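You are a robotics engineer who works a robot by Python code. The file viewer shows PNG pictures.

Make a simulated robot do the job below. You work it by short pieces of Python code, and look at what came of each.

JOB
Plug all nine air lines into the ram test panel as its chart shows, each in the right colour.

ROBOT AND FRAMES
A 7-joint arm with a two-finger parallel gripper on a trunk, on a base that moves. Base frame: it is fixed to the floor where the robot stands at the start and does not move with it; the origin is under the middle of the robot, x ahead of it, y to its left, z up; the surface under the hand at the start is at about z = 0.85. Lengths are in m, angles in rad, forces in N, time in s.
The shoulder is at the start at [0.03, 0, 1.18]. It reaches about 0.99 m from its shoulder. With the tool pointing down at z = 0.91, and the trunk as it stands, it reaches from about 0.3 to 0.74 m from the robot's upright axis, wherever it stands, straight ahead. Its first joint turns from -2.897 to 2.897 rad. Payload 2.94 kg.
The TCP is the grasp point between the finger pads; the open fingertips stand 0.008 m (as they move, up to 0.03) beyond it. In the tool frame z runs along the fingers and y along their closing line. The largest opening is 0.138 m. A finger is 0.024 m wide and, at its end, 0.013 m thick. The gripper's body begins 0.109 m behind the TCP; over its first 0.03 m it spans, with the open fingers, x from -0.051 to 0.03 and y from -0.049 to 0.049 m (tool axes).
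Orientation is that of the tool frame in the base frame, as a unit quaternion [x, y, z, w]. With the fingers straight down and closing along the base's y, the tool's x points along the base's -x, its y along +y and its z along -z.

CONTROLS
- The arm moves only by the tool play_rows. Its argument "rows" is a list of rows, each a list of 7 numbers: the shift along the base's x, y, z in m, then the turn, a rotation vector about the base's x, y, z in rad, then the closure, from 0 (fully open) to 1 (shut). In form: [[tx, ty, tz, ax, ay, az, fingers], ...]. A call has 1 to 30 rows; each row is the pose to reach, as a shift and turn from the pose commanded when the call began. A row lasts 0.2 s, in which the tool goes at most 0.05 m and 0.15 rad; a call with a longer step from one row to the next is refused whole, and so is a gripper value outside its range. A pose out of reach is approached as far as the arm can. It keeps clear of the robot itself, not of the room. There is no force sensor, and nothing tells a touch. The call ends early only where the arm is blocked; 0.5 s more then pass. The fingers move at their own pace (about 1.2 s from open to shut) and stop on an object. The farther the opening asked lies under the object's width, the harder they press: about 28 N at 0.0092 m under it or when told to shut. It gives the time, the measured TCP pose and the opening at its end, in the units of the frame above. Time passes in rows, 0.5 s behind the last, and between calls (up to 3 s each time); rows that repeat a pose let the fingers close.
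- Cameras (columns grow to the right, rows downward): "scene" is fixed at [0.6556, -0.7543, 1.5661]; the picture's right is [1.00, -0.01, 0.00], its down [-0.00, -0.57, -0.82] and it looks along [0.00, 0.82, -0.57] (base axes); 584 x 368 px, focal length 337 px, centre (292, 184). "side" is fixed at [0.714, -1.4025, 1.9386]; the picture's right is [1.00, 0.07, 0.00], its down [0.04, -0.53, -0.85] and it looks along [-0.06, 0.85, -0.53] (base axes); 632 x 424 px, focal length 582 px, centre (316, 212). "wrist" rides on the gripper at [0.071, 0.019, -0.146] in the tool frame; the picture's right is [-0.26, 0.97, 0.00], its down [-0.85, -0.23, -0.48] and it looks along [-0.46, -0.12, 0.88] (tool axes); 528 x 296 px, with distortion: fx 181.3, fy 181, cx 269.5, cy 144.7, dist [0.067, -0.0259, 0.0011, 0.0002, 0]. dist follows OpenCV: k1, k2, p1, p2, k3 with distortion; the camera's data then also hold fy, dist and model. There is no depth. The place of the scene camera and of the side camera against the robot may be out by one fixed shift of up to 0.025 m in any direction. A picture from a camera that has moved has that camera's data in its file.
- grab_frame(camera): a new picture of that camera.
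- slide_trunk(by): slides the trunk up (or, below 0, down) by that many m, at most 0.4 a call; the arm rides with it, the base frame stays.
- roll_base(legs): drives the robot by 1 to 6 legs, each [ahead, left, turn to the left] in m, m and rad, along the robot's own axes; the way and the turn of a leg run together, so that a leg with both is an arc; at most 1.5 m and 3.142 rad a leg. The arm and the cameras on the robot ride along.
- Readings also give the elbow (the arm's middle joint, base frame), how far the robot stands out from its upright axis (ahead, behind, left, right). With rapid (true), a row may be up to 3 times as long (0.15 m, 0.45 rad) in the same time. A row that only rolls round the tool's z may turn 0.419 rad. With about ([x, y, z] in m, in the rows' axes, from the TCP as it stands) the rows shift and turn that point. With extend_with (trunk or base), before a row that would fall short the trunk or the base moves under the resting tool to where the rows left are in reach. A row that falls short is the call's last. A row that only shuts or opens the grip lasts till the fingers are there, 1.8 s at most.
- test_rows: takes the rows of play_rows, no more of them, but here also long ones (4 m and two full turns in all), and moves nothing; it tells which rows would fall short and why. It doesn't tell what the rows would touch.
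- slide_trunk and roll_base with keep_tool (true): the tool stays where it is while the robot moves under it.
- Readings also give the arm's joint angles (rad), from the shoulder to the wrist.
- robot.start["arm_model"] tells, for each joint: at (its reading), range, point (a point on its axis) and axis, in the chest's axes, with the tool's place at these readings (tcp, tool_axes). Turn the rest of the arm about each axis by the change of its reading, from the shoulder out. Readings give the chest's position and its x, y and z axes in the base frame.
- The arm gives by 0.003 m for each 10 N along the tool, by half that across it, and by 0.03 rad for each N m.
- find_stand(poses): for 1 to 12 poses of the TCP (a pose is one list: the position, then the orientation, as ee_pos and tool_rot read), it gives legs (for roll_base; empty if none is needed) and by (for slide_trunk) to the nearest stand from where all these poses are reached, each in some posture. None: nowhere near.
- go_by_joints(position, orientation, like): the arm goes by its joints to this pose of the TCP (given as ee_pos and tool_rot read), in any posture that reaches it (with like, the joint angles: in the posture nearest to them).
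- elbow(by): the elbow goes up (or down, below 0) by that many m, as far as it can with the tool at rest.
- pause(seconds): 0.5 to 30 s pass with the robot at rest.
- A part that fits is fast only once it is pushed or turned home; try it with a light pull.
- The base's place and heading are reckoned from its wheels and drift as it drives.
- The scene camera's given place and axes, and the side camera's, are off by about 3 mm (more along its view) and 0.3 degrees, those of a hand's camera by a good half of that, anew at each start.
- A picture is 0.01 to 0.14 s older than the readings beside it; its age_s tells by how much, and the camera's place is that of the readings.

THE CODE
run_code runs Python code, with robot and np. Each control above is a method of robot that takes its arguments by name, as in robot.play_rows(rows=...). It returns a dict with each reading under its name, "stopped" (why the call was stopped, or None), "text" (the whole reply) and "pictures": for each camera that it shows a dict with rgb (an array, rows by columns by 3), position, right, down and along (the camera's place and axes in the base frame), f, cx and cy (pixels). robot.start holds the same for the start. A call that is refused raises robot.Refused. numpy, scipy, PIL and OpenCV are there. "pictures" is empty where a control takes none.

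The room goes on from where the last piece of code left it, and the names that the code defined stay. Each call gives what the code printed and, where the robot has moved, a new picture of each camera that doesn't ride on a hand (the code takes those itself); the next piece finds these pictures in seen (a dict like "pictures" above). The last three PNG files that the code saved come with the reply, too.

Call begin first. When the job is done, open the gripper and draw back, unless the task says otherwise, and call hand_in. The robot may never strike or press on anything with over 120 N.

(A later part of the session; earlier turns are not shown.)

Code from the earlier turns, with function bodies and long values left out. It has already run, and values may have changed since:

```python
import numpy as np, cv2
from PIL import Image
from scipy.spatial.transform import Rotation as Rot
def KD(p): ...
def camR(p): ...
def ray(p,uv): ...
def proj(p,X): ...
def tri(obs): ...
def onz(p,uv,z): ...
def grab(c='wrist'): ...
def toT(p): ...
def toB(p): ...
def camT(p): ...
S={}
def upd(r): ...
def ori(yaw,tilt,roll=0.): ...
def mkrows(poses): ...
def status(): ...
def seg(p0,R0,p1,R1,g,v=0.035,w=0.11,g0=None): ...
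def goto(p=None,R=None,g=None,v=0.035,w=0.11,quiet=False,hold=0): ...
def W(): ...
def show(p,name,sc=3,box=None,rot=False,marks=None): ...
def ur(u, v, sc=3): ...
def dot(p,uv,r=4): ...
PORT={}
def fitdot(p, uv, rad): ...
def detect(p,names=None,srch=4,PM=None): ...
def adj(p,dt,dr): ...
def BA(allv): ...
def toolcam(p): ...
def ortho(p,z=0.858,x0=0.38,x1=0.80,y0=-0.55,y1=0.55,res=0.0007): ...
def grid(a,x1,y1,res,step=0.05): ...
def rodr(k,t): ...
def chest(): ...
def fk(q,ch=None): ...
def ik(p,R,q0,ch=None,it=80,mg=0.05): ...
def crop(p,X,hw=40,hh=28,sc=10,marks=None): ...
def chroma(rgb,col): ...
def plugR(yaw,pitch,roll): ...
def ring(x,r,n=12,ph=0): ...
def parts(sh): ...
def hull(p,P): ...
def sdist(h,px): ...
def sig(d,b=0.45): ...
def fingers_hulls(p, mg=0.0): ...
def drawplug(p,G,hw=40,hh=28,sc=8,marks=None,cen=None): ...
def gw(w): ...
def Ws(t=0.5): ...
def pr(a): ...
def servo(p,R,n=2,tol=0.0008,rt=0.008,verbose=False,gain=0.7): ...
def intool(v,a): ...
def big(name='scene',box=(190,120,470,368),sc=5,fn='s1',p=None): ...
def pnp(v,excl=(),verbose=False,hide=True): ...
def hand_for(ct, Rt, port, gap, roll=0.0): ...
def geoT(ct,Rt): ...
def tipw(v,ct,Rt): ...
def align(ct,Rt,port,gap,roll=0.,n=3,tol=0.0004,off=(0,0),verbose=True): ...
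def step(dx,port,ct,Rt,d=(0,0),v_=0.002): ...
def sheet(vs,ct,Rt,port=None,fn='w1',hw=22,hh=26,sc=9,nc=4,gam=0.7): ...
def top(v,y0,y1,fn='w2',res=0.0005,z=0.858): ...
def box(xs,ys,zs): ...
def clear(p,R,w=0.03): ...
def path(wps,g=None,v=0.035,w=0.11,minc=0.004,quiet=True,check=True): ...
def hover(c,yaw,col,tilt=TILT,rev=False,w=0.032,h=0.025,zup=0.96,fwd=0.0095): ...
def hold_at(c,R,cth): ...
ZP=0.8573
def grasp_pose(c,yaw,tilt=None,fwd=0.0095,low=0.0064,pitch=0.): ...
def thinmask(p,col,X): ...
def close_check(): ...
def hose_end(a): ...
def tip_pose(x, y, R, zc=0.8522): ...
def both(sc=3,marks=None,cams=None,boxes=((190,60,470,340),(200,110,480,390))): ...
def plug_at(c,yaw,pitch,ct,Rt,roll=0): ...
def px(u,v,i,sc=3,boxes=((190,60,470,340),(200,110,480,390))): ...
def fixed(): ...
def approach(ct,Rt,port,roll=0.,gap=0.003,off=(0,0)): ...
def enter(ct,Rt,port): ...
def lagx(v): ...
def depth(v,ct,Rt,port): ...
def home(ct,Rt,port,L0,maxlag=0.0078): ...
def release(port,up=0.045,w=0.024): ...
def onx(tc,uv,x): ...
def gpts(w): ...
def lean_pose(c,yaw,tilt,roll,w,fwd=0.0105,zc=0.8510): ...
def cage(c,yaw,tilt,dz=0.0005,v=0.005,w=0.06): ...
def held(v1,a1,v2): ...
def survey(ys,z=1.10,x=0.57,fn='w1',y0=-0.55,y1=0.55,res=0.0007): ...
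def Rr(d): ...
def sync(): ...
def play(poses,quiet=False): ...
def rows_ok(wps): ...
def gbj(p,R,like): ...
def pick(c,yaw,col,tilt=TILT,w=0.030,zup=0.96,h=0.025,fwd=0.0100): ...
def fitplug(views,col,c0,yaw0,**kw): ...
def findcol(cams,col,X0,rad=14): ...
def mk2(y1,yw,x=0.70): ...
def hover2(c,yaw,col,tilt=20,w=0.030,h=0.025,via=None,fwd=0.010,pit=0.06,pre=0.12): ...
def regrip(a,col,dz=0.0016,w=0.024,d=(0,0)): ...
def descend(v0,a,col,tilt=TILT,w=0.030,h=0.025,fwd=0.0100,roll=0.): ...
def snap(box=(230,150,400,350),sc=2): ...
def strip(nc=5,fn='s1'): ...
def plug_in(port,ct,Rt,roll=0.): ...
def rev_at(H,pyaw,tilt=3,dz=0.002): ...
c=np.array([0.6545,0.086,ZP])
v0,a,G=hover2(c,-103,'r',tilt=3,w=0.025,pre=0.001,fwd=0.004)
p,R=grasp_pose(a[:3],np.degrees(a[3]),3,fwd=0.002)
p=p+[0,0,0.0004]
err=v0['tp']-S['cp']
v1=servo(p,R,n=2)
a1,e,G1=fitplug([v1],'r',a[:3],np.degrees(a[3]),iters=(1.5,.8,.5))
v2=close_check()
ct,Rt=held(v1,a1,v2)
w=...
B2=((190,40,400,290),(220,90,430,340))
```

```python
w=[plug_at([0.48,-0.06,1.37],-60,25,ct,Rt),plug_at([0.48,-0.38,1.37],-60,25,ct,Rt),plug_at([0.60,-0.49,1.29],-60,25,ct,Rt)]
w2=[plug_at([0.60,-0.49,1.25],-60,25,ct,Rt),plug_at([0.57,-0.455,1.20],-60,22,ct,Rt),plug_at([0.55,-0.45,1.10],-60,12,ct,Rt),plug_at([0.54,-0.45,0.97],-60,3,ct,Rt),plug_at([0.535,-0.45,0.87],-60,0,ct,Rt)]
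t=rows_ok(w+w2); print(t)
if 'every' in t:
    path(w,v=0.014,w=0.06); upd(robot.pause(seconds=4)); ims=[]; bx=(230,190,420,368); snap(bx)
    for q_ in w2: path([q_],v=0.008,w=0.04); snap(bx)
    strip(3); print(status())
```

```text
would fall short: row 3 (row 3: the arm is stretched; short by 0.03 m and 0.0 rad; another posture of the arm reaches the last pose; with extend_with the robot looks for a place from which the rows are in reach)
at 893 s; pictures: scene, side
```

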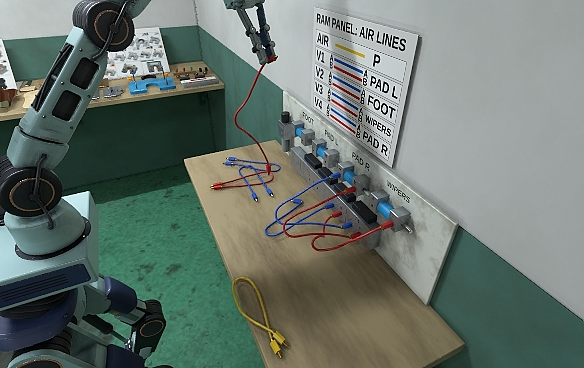

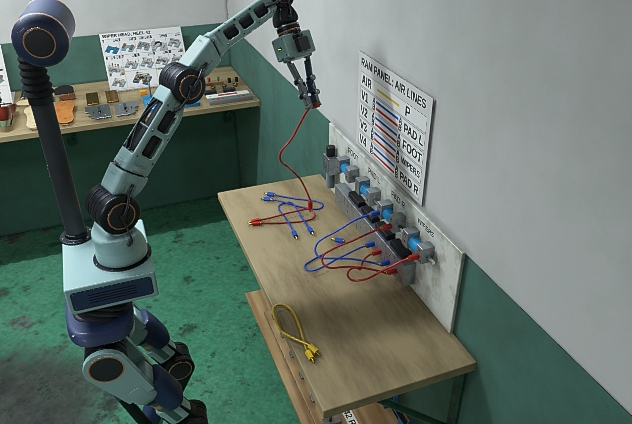

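```python
w=[plug_at([0.48,-0.06,1.38],-60,30,ct,Rt),plug_at([0.48,-0.38,1.38],-60,35,ct,Rt),plug_at([0.595,-0.475,1.29],-60,38,ct,Rt)]
w2=[plug_at([0.595,-0.475,1.255],-60,38,ct,Rt),plug_at([0.565,-0.445,1.20],-60,30,ct,Rt),plug_at([0.55,-0.445,1.10],-60,15,ct,Rt),plug_at([0.54,-0.45,0.97],-60,4,ct,Rt),plug_at([0.535,-0.45,0.87],-60,0,ct,Rt)]
t=rows_ok(w+w2); print(t)
if 'every' in t:
    path(w,v=0.014,w=0.06); upd(robot.pause(seconds=4)); ims=[]; bx=(230,190,420,368); snap(bx)
    for q_ in w2: path([q_],v=0.008,w=0.04); snap(bx)
    strip(3); print(status())
```

```text
every row is in reach
t=922.1 p=[ 0.5307 -0.4426  0.8947] err_mm=[ 2.3 -2.5  0.4] roterr=[ 0.002 -0.    -0.006] w=0.0159 q=[ 0.63  1.06 -0.18  1.02  0.17  1.02  0.25]
at 922 s; pictures: scene, side, s1.png
```

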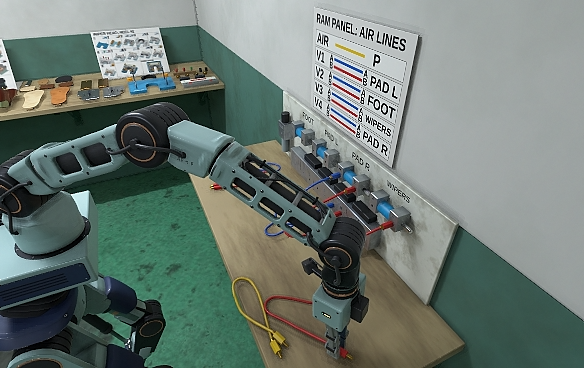

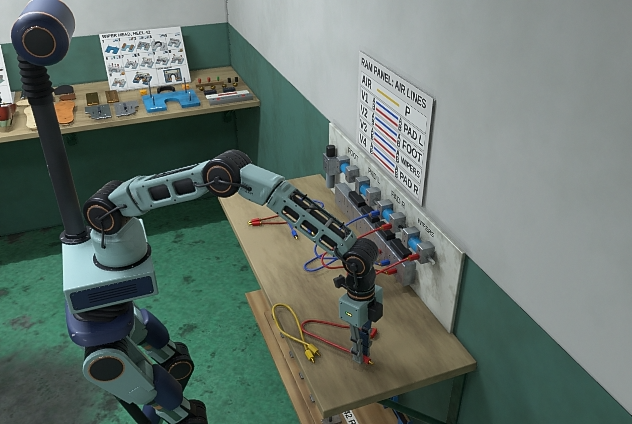

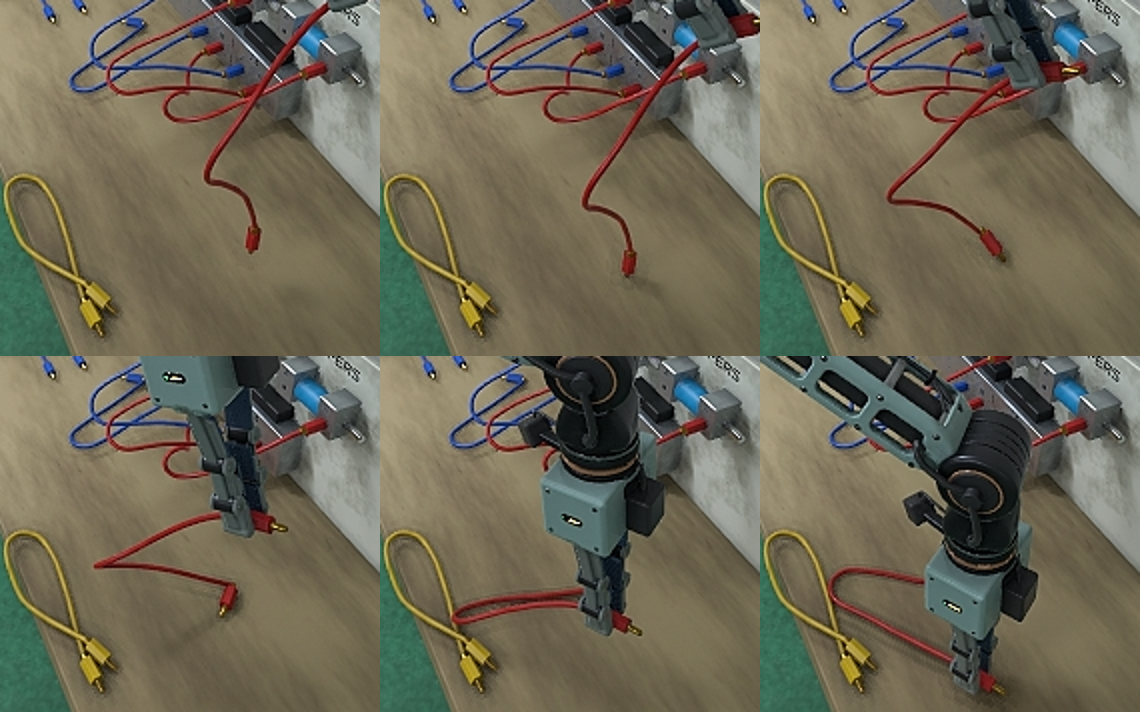

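```python
path([plug_at([0.545,-0.455,ZP+0.0015],-65,0,ct,Rt)],v=0.005,minc=0.001); goto(g=gw(0.03),quiet=True); path([(S['cp']+[0,0,0.08],None)],v=0.015)
v=Ws(); show(v,'w2',rot=True,sc=2)
path([([0.50,-0.35,1.10],ori(-40,5)),([0.55,-0.05,1.12],ori(-20,5)),([0.64,0.07,1.02],ori(-30,5)),([0.66,0.07,0.96],ori(-35,5))],v=0.04); goto(g=gw(0.07),quiet=True)
v=pnp(Ws()); show(v,'w1',rot=True,sc=3); Image.fromarray(grid(ortho(v,0.8585,0.56,0.76,-0.06,0.18,0.00025),0.76,0.18,0.00025,0.02)).save('w3.png'); print(status())
```

```text
t=931.6 p=[0.6638 0.0692 0.9582] err_mm=[ 3.8 -0.8 -1.8] roterr=[-0.005  0.004 -0.001] w=0.0696 q=[-0.15  0.86 -0.03  1.2  -0.05  1.01  0.77]
at 932 s; pictures: scene, side, w2.png, w1.png, w3.png
```

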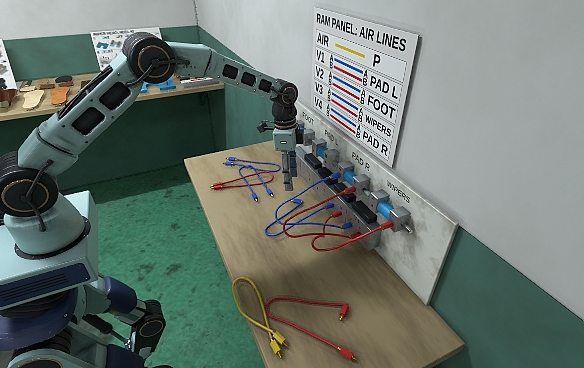

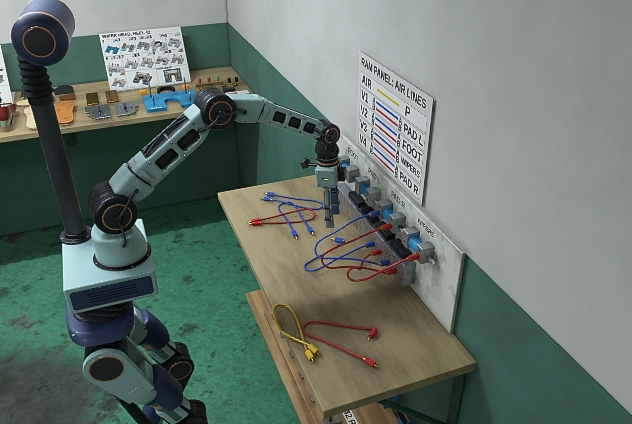

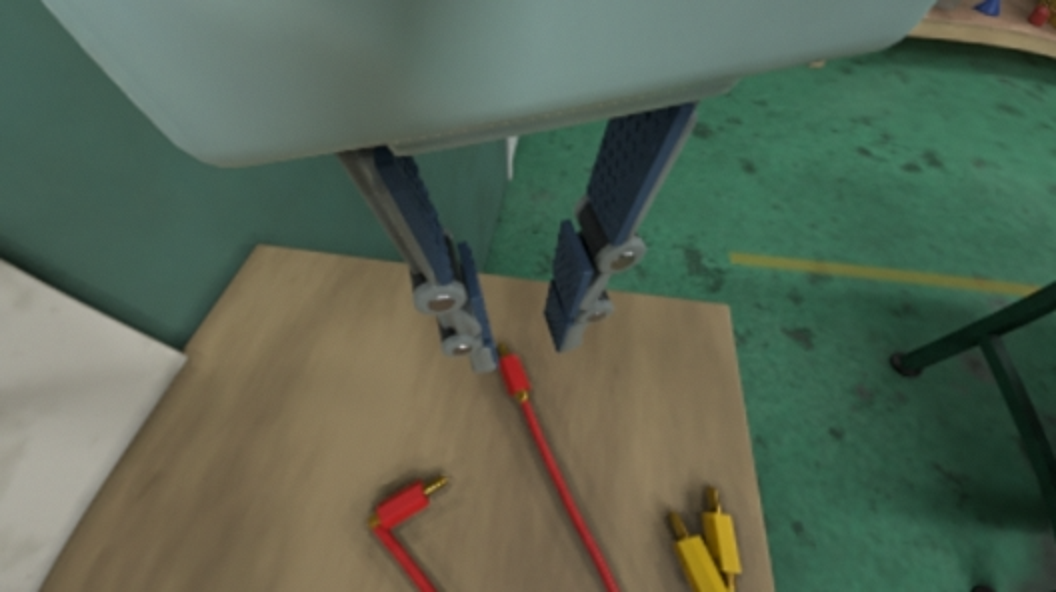

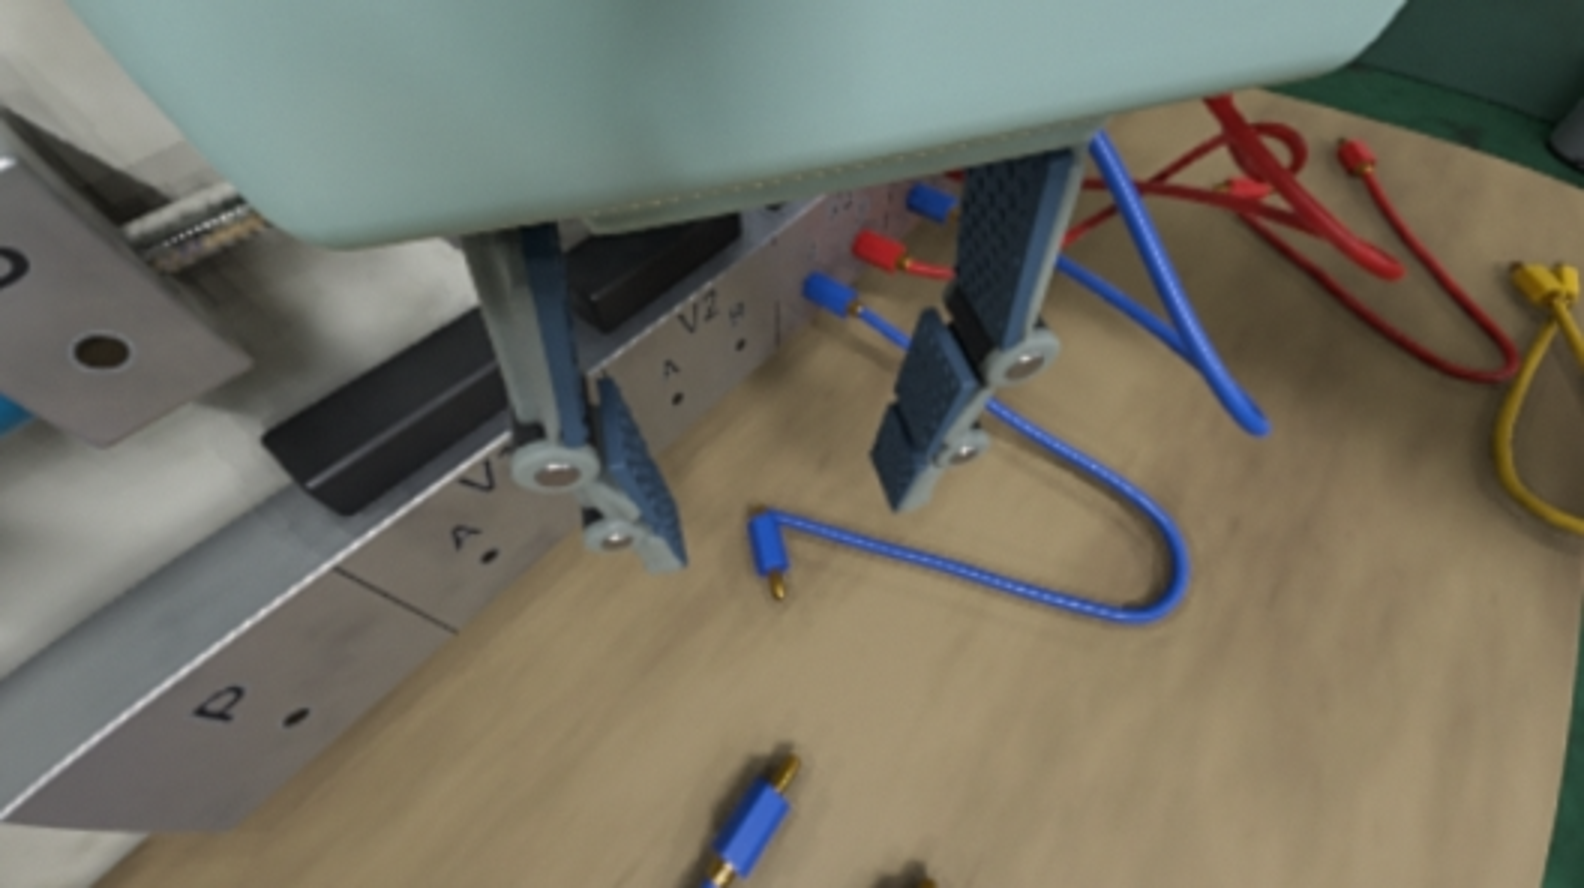

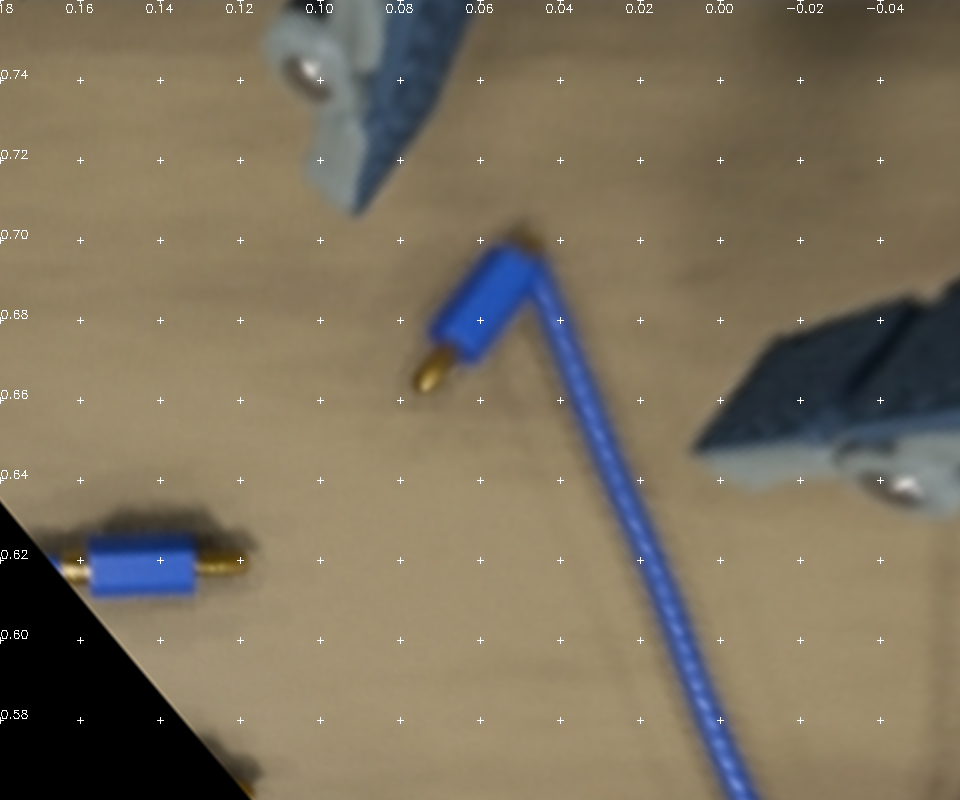

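```python
goto(g=gw(0.024),quiet=True); c=np.array([0.684,0.060,ZP]); p,R=grasp_pose(c,-37,3,fwd=-0.001); print(clear(p,R,0.024))
path([(p+[0,0,0.025],R)],v=0.015)
v0=Ws(); a,e,G=fitplug([v0],'b',c,143,sd=(.01,.01,.002,.3,.15,.02),iters=(2.5,1.5,0.8,0.5)); print(pr(a),e,status())
Image.fromarray(drawplug(v0,G,60,45,8)).save('w1.png')
```

```text
(0.0252, 'mod')
c=[0.6845 0.0582 0.857 ] ypr=[138.4  -3.6  -0. ] 0.09290730041881005 t=934.2 p=[0.6757 0.0673 0.9056] err_mm=[ 3.3 -1.5 -0.9] roterr=[ 0.004 -0.005 -0.002] w=0.0237 q=[-0.13  0.99 -0.02  1.13 -0.02  0.99  0.78]
at 934 s; pictures: scene, side, w1.png
```

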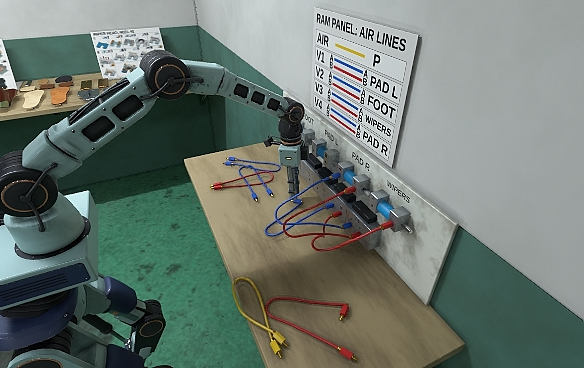

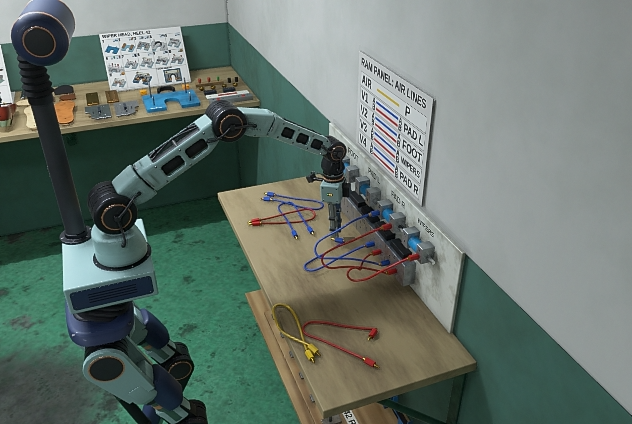

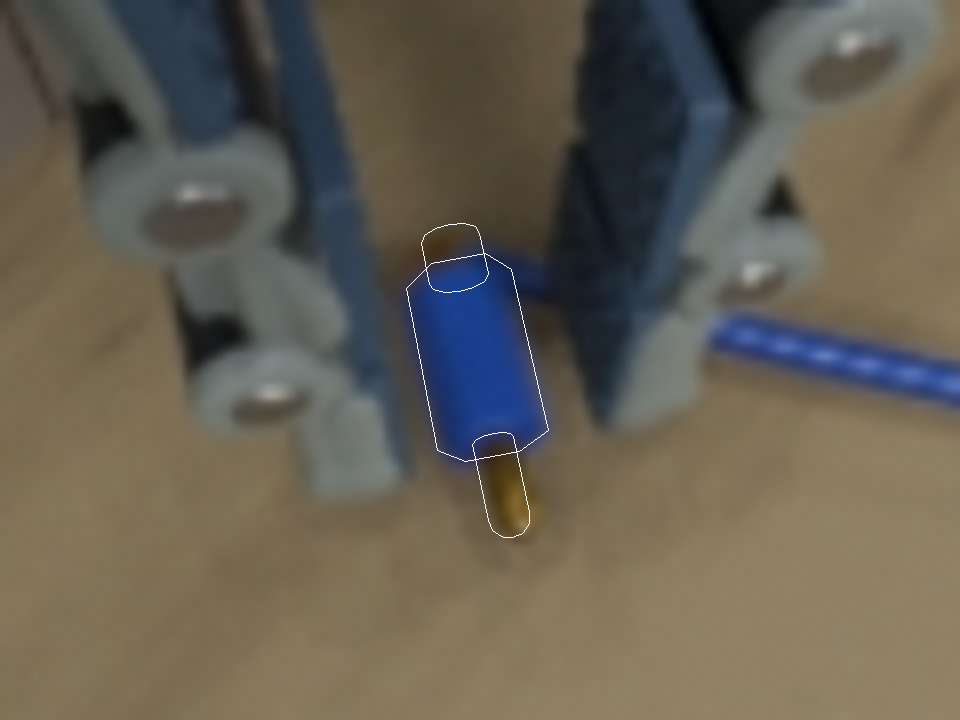

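```python
c=np.array([0.6837,0.0583,ZP]); p,R=grasp_pose(c,-39,3,fwd=-0.002); p=p+[0,0,0.0005]; err=v0['tp']-S['cp']
path([(p-err+[0,0,0.012],R),(p-err+[0,0,0.0005],R)],v=0.01,minc=0.001); v1=servo(p,R,n=2); print(status(),(v1['tp']+v1['tR']@[.012,0,.03])[2])
v2=close_check(); cth=(c-v2['tp'])@v2['tR']; cth[1]=0; print(cth)
w=[rev_at((0.699,0.046),141),rev_at((0.688,0.056),115),rev_at((0.682,0.062),86),rev_at((0.682,0.062),86,dz=0.0005)]
print(rows_ok(w),[clear(p,R,0.03) for p,R in w]); path(w,v=0.006,w=0.06,minc=0.001); v3=Ws()
goto(g=gw(0.026),quiet=True); path([(S['cp']+[0,0,0.03],None)],v=0.008); v4=Ws()
c2=[0.683,0.082,ZP]; Image.fromarray(np.hstack([crop(v2,c,45,40,6),crop(v3,c2,45,40,6),crop(v4,c2,45,40,6)])).save('w1.png'); print(status())
```

```text
t=938.0 p=[0.6721 0.069  0.8801] err_mm=[ 2.2 -1.4 -0.4] roterr=[-0.006 -0.001 -0.005] w=0.0237 q=[-0.15  1.02 -0.04  1.13 -0.02  0.95  0.83] 0.8502203736104905
closed t=940.0 p=[0.672  0.0691 0.8799] err_mm=[ 2.1 -1.4 -0.6] roterr=[-0.003  0.006 -0.005] w=0.0162 q=[-0.14  1.03 -0.03  1.12 -0.01  0.96  0.82]
[-0.0145  0.      0.0239]
every row is in reach [(0.0266, 'mod'), (0.0206, 'body'), (0.0123, 'body'), (0.0123, 'body')]
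t=947.0 p=[0.6865 0.0972 0.9113] err_mm=[ 2.  -0.5  0.4] roterr=[0.001 0.001 0.001] w=0.0255 q=[-0.27  1.09 -0.24  0.92  0.18  1.16  1.73]
at 947 s; pictures: scene, side, w1.png
```

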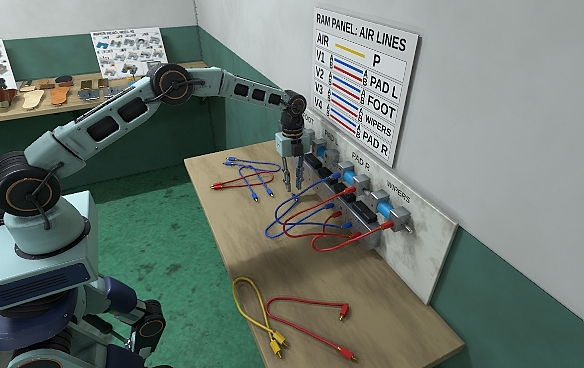

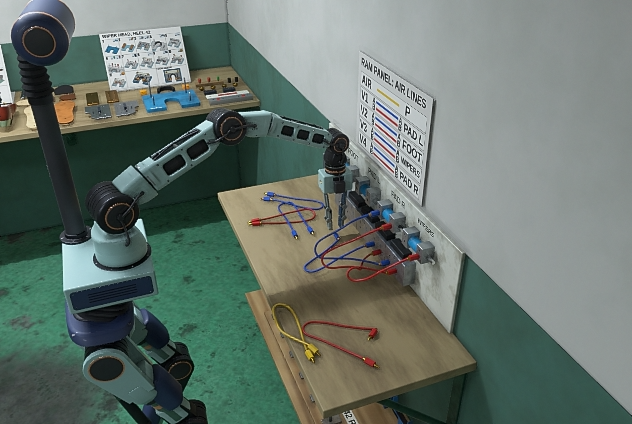

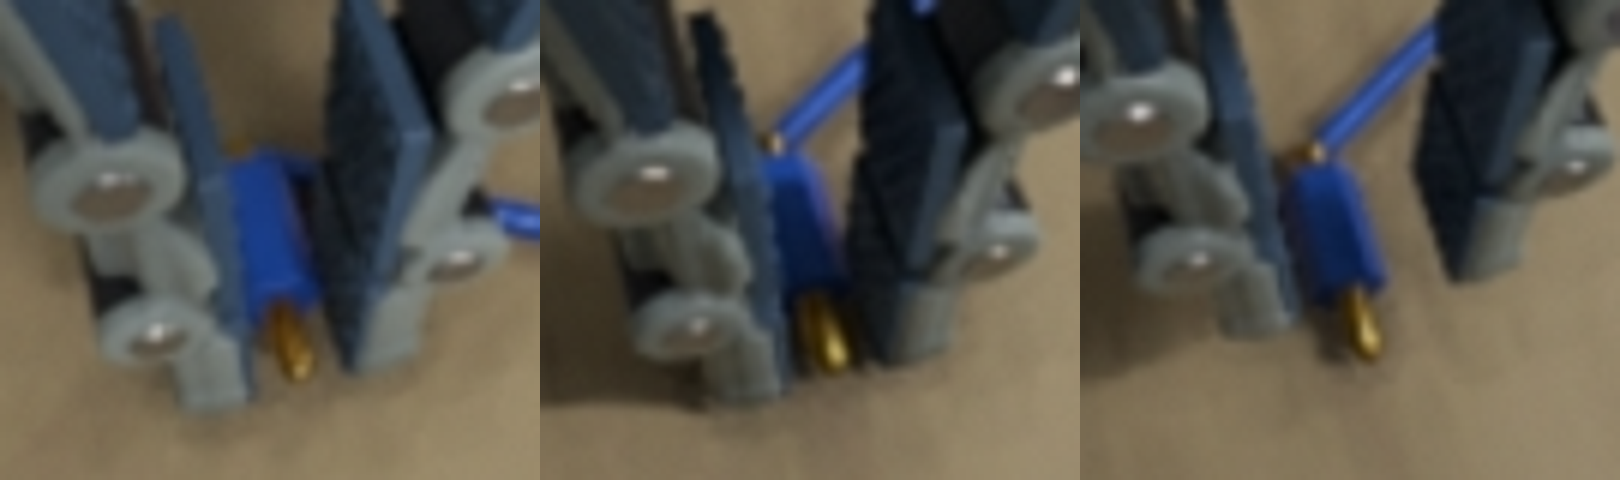

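```python
a,e,G=fitplug([v4],'b',c2,86,sd=(.01,.01,.0002,.3,.005,.02),iters=(2.5,1.5,0.8,0.5)); print(pr(a),e)
path([([0.65,0.11,0.97],ori(-80,5)),([0.64,0.12,1.0],ori(0,10)),([0.66,0.10,0.98],ori(70,12))],v=0.03)
v0,a,G=hover2(a[:3],np.degrees(a[3]),'b',tilt=12,w=0.028,pre=0.001,fwd=0.011)
```

```text
c=[0.6865 0.081  0.8573] ypr=[86.1  0.  -0. ] 0.08206247154618099
clear at grasp (0.0131, 'body')
c=[0.683  0.0803 0.8573] ypr=[87.6  0.   0. ] 0.073 t=956.2 p=[0.6876 0.0707 0.9083] err_mm=[ 1.6 -3.4  0.6] roterr=[ 0.002 -0.002 -0.005] w=0.0277 q=[ 0.22  1.1   0.53  1.03 -0.3   1.07 -1.33]
at 956 s; pictures: scene, side, w1.png, w2.png
```

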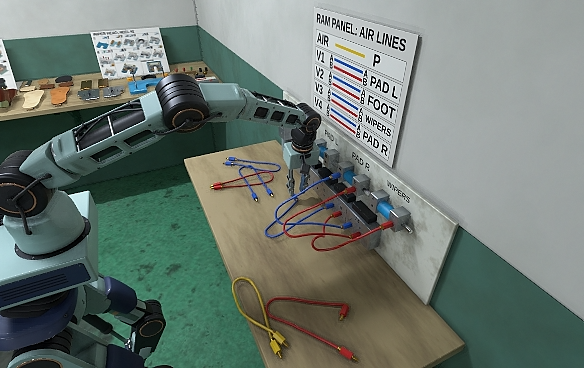

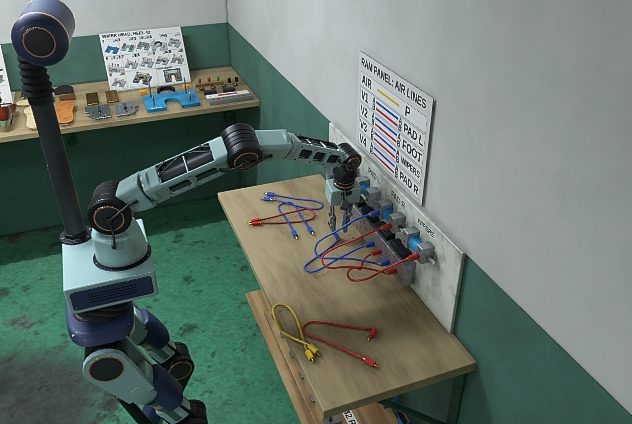

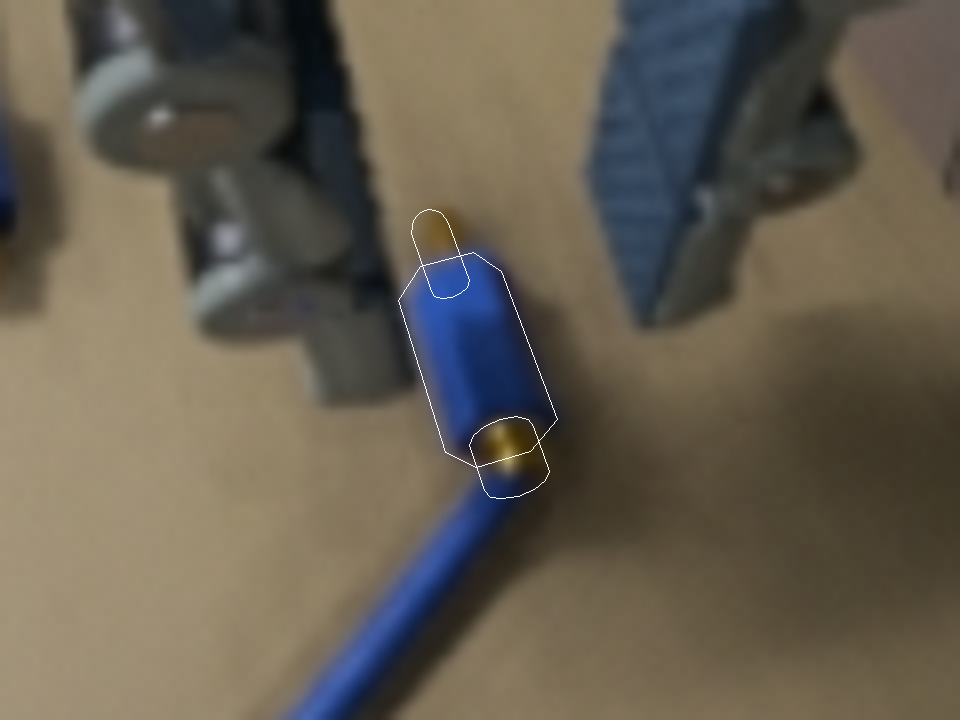

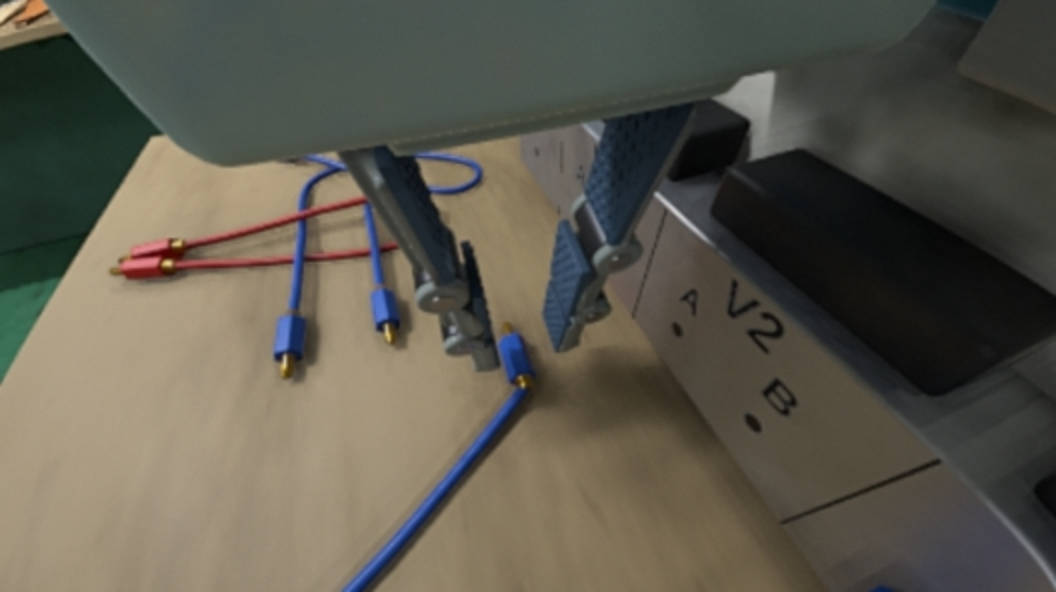

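```python
ct,Rt,vs=descend(v0,a,'b',tilt=12,fwd=0.0105); print(ct); sheet(vs[1:],ct,Rt,hw=30,hh=34)
def onH(H,yaw,dz=0.0015): return plug_at([H[0]+0.02*np.cos(np.radians(yaw)),H[1]+0.02*np.sin(np.radians(yaw)),ZP+dz],yaw,0,ct,Rt)
w=[onH((0.682,0.06),86),onH((0.678,0.06),55),onH((0.675,0.06),28)]
path(w,v=0.006,w=0.06,minc=0.001); v=Ws(); show(v,'w2',rot=True,sc=2); print(status())
```

```text
low c=[0.6845 0.0798 0.8573] ypr=[89.3 -0.   0.2] 0.096 corner z 0.8515 [-0.0011 -0.001   0.0269]
closed t=960.8 p=[0.6828 0.073  0.8832] err_mm=[ 2.  -2.4  1.3] roterr=[ 0.005  0.001 -0.   ] w=0.0159 q=[ 0.22  1.14  0.53  1.03 -0.3   1.04 -1.36]
[-0.0011  0.0008  0.0269]
t=965.7 p=[0.6892 0.0644 0.8853] err_mm=[ 2.2 -1.1  0.4] roterr=[0.001 0.002 0.004] w=0.0159 q=[ 0.07  0.96  0.22  1.29 -0.14  0.72 -0.36]
at 966 s; pictures: scene, side, w1.png, w2.png
```

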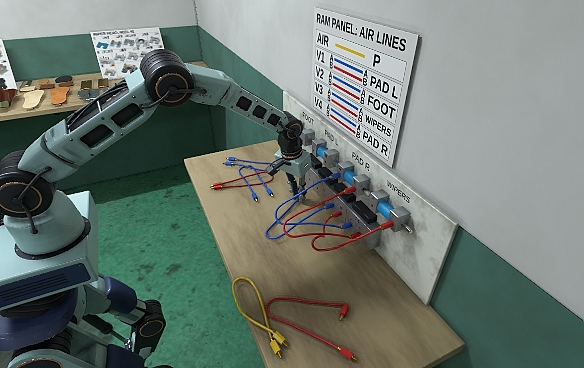

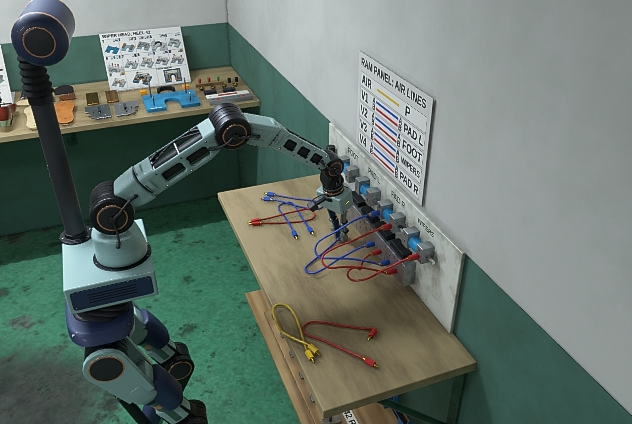

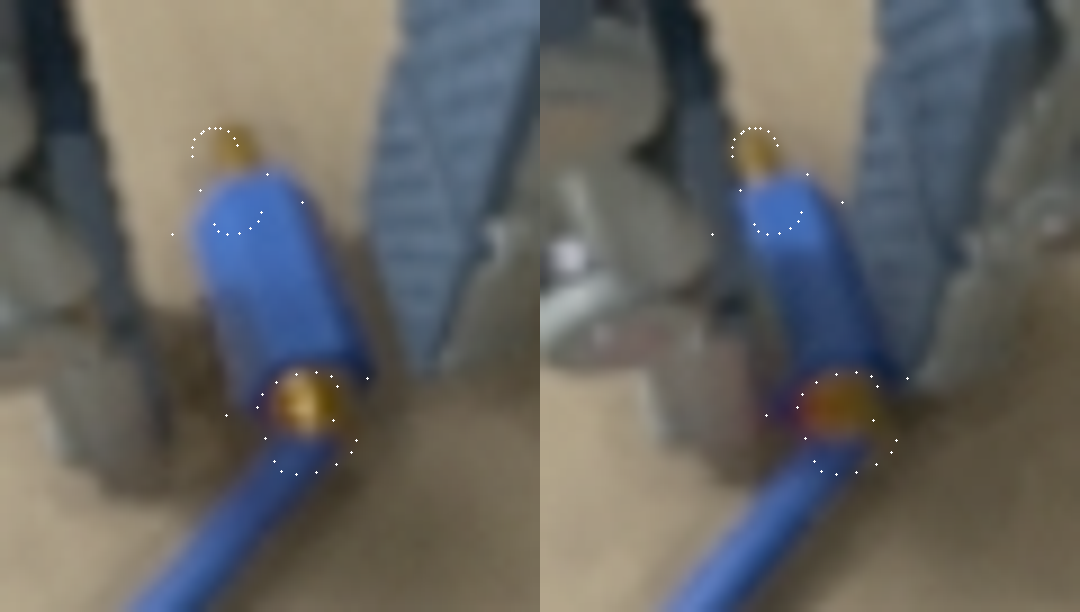

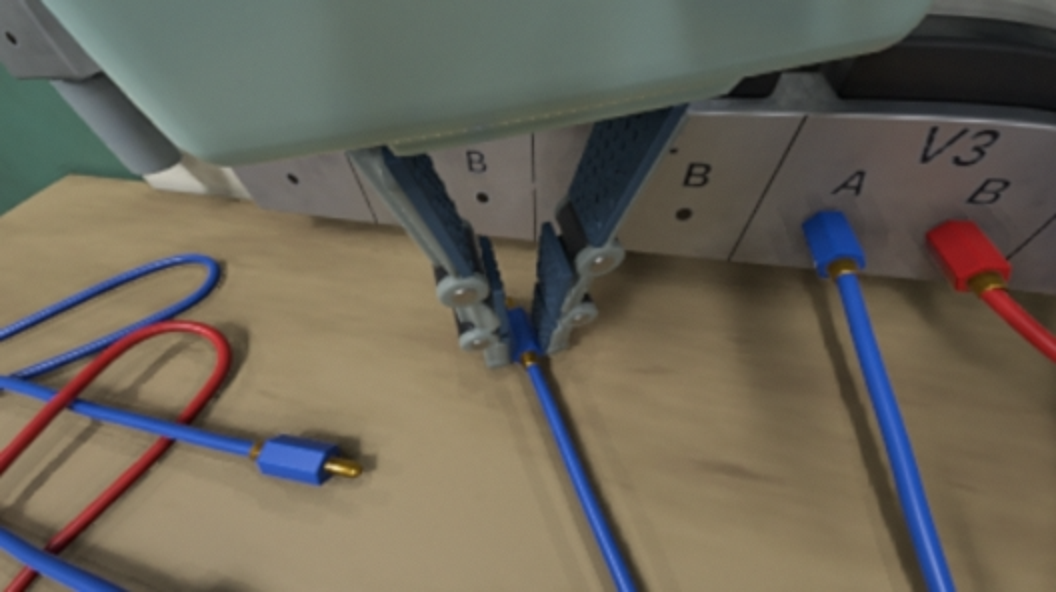

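```python
w=[plug_at([0.68,0.065,0.90],25,0,ct,Rt),plug_at([0.64,0.04,1.0],15,0,ct,Rt),plug_at([0.63,-0.02,1.06],0,0,ct,Rt),plug_at([0.63,-0.12,1.07],-10,0,ct,Rt),plug_at([0.65,-0.21,1.06],-10,0,ct,Rt),plug_at([0.71,-0.23,1.03],0,0,ct,Rt)]
print(rows_ok(w),[clear(p,R,0.016) for p,R in w]); ims=[]; bx=(240,130,410,290)
for q_ in w: path([q_],v=0.012,w=0.06); snap(bx,3)
strip(3); v=Ws(); show(v,'w2',rot=True,sc=2); print(status())
```

```text
every row is in reach [(0.0398, 'mod'), (0.093, 'tip'), (0.1082, 'tip'), (0.1053, 'tip'), (0.0849, 'tip'), (0.0282, 'tip')]
t=978.1 p=[ 0.7041 -0.2329  1.0584] err_mm=[ 1.  -2.1  2.3] roterr=[-0.003 -0.006 -0.002] w=0.0159 q=[ 0.4   0.92  0.1   0.83 -0.01  1.19 -0.34]
at 978 s; pictures: scene, side, s1.png, w2.png
```

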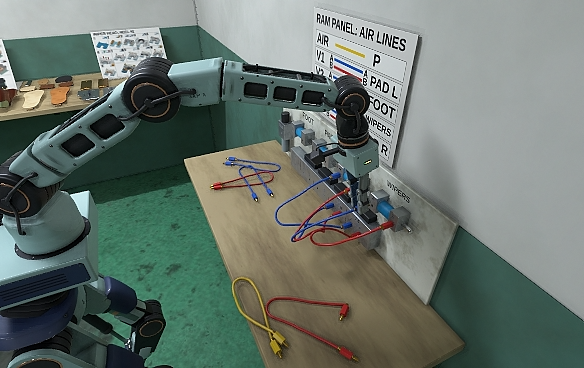

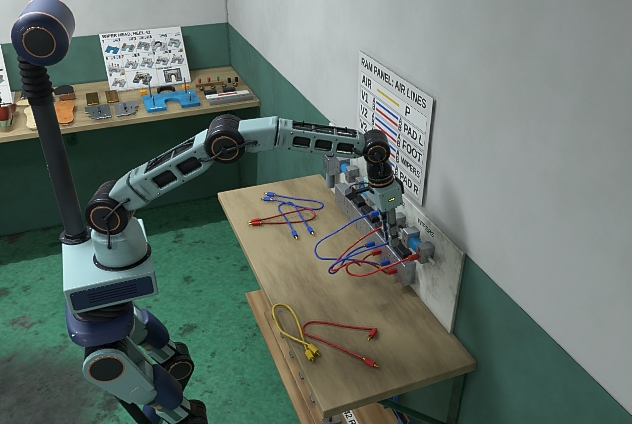

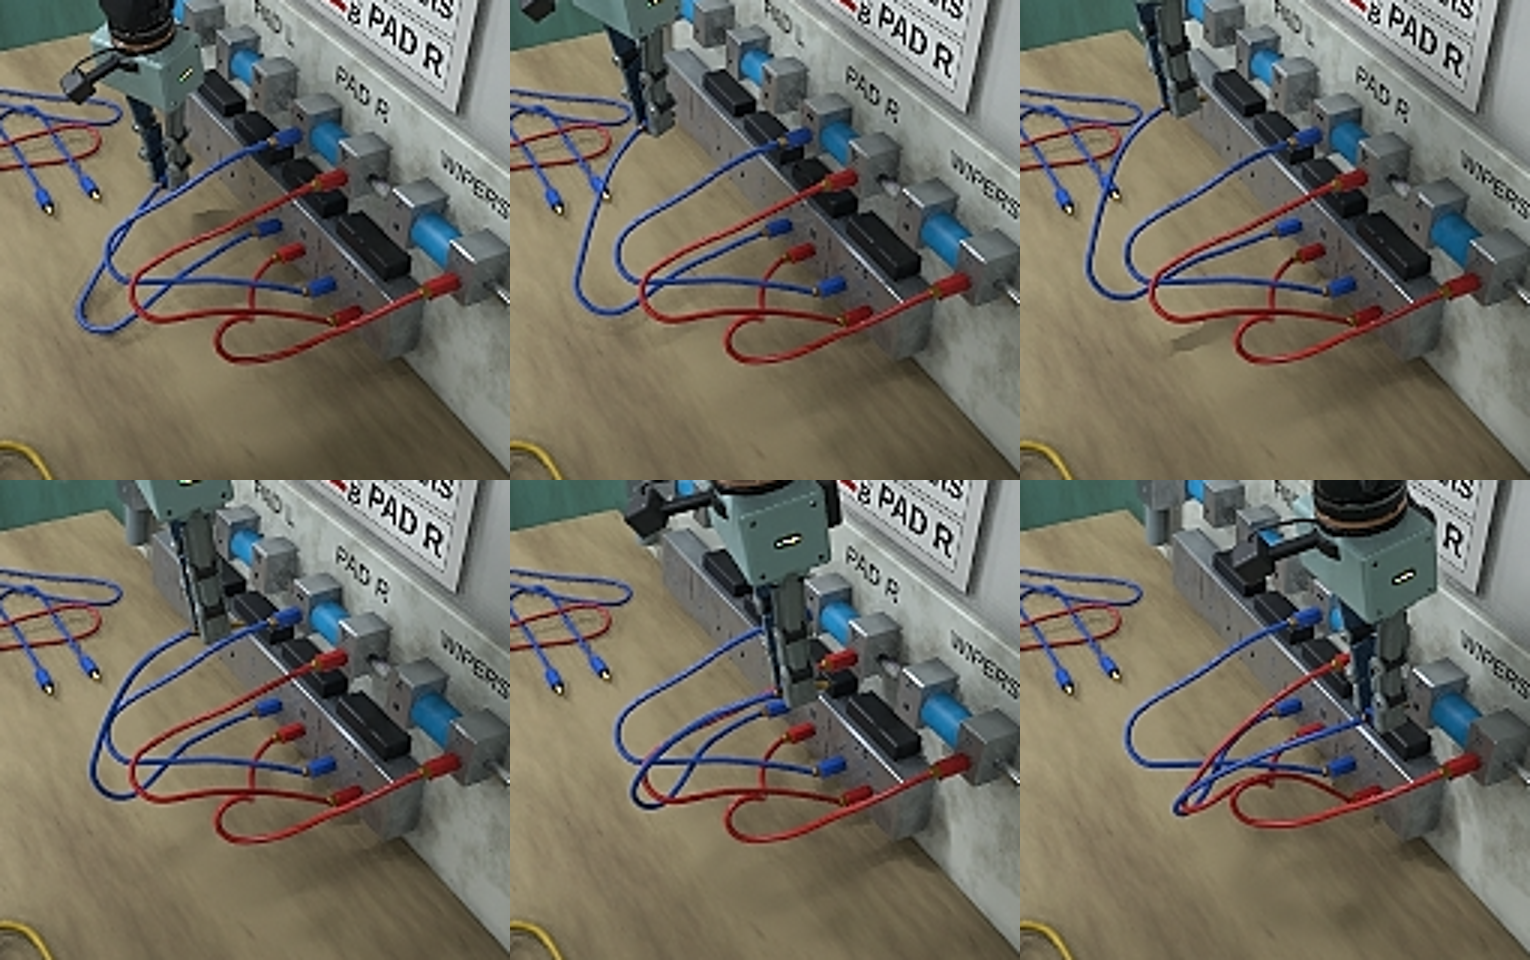

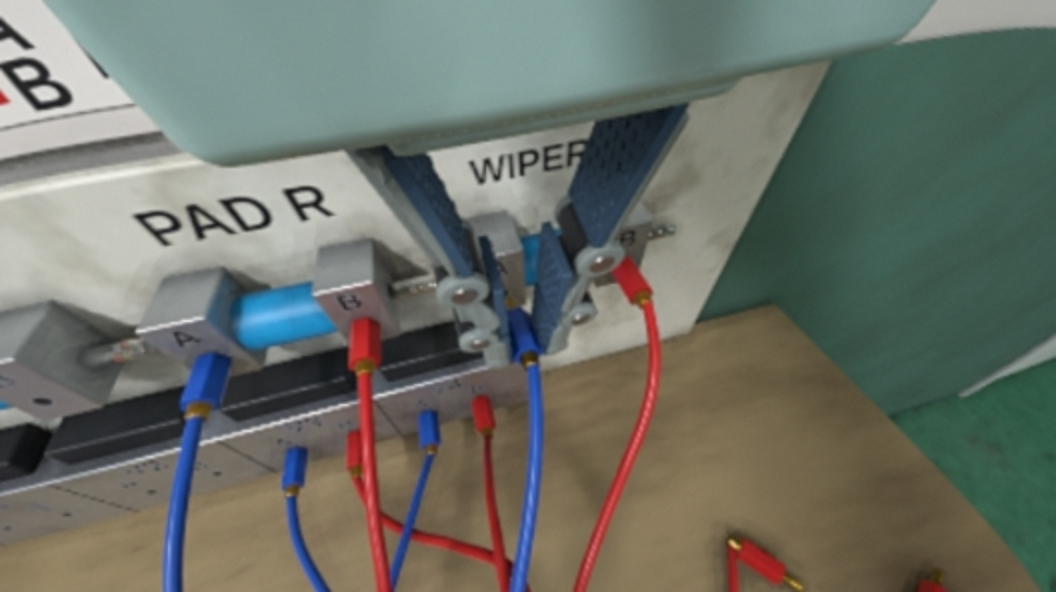

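```python
port='WA'; ok=plug_in(port,ct,Rt)
```

```text
clear at home (0.0017, 'tip')
   align 1 [ 0.01 -0.63  0.3 ] [-0.001 -0.002  0.004]
   align 1 [-0.11  0.31  0.  ] [-0.002 -0.004  0.004]
   step 1 tip-port [ 0.5 -0.6 -0.5] lag [ 0.5 -1.5  1.1] rot [ 0.002  0.001 -0.004] w 0.0159
   step 1 tip-port [ 5.   0.3 -0.3] lag [ 1.5 -0.5  1.4] rot [-0.     0.002 -0.005] w 0.0
   step 0 tip-port [ 7.7 -1.  -0.7] lag [ 1.7 -1.8  0.9] rot [ 0.001  0.002 -0.004] w 0.0
   step 0 tip-port [10.4 -1.2 -0.6] lag [ 1.9 -2.   1. ] rot [ 0.001  0.002 -0.004] w 0.0
   step 0 tip-port [12.9  0.4 -1.5] lag [ 2.  -0.4  0.1] rot [-0.     0.003 -0.003] w 0.0
   step 0 tip-port [14.2 -1.  -0.5] lag [ 0.7 -1.9  1.1] rot [-0.     0.002 -0.003] w 0.0
   step 0 tip-port [16.8 -1.3  0.2] lag [ 0.9 -2.2  1.9] rot [-0.001  0.004 -0.003] w 0.0
   step 0 tip-port [17.3 -0.7  0.1] lag [-1.  -1.7  2. ] rot [ 0.001  0.009 -0.001] w 0.0
   step 0 tip-port [16.1 -1.4 -0.6] lag [ 1.7 -2.2  1. ] rot [ 0.     0.002 -0.004] w 0.0
depth pushed 17.3, pulled 16.1, pull lag 0.6
OK
at 994 s; pictures: scene, side, w1.png
```

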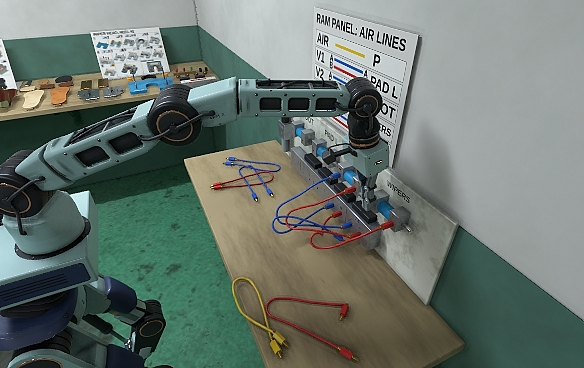

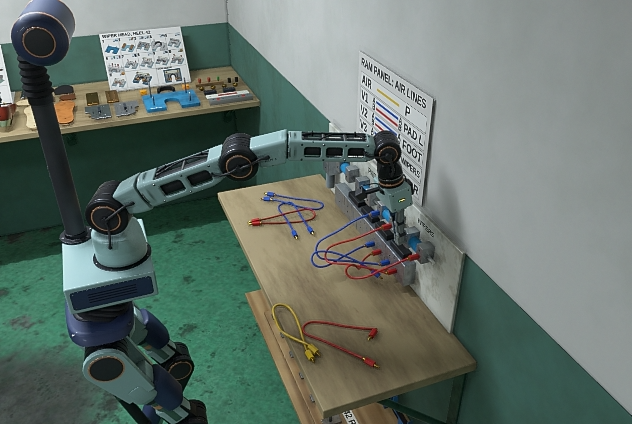

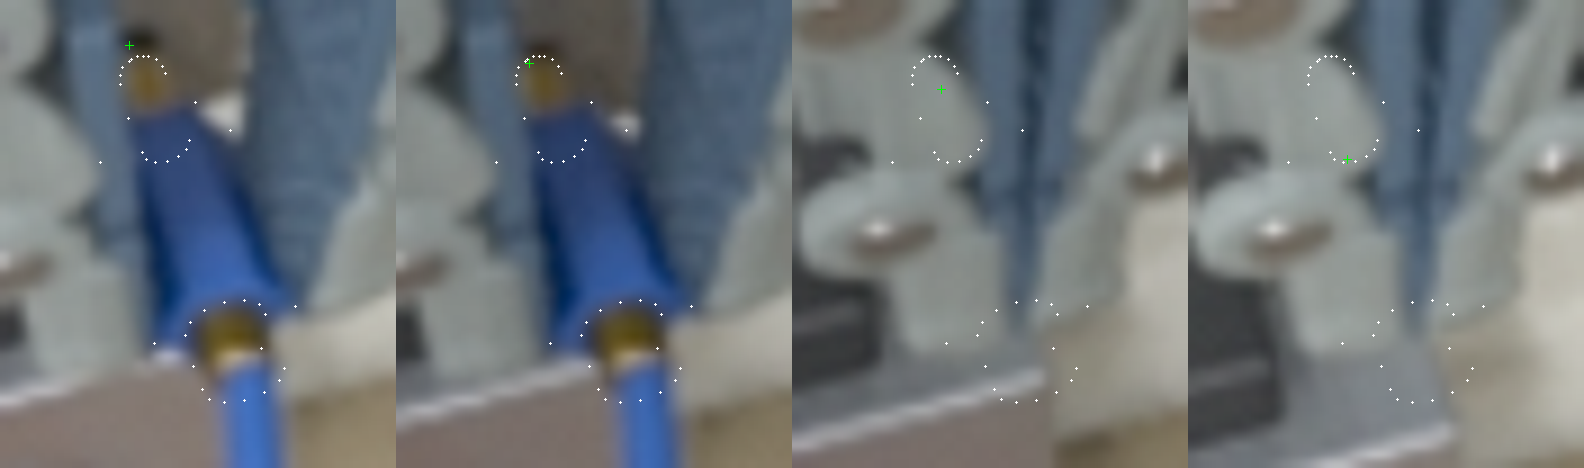

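```python
def step(dx,port,ct,Rt,d=(0,0),v_=0.002):
    ok=goto(S['cp']+[dx,d[0],d[1]],quiet=True,v=v_); v=pnp(Ws(),excl=[port])
    print('   step',len(v['dots']),'tip-port',np.round((tipw(v,ct,Rt)-PORT[port])*1000,1),'lag',np.round((v['tp']-S['cp'])*1000,1),'rot',np.round(Rot.from_matrix(v['tR']@S['cR'].T).as_rotvec(),3),'w',S['w'])
    if S['w']<0.012: raise RuntimeError('plug lost')
    return v
goto(S['cp']+[-0.02,0,0.005],quiet=True); path([([0.67,-0.2,1.10],ori(0,10))]); goto(g=gw(0.1),quiet=True)
v=pnp(Ws()); show(v,'w1',rot=True,sc=3); B3=((250,150,420,290),(290,190,460,330)); Image.fromarray(both(5,None,None,B3)).save('s1.png'); print(status())
```

```text
t=997.5 p=[ 0.6727 -0.2013  1.1015] err_mm=[ 2.7 -1.3  1.5] roterr=[ 0.    -0.004 -0.004] w=0.1003 q=[ 0.37  0.78  0.09  0.96 -0.02  1.24 -0.3 ]
at 997 s; pictures: scene, side, w1.png, s1.png
```

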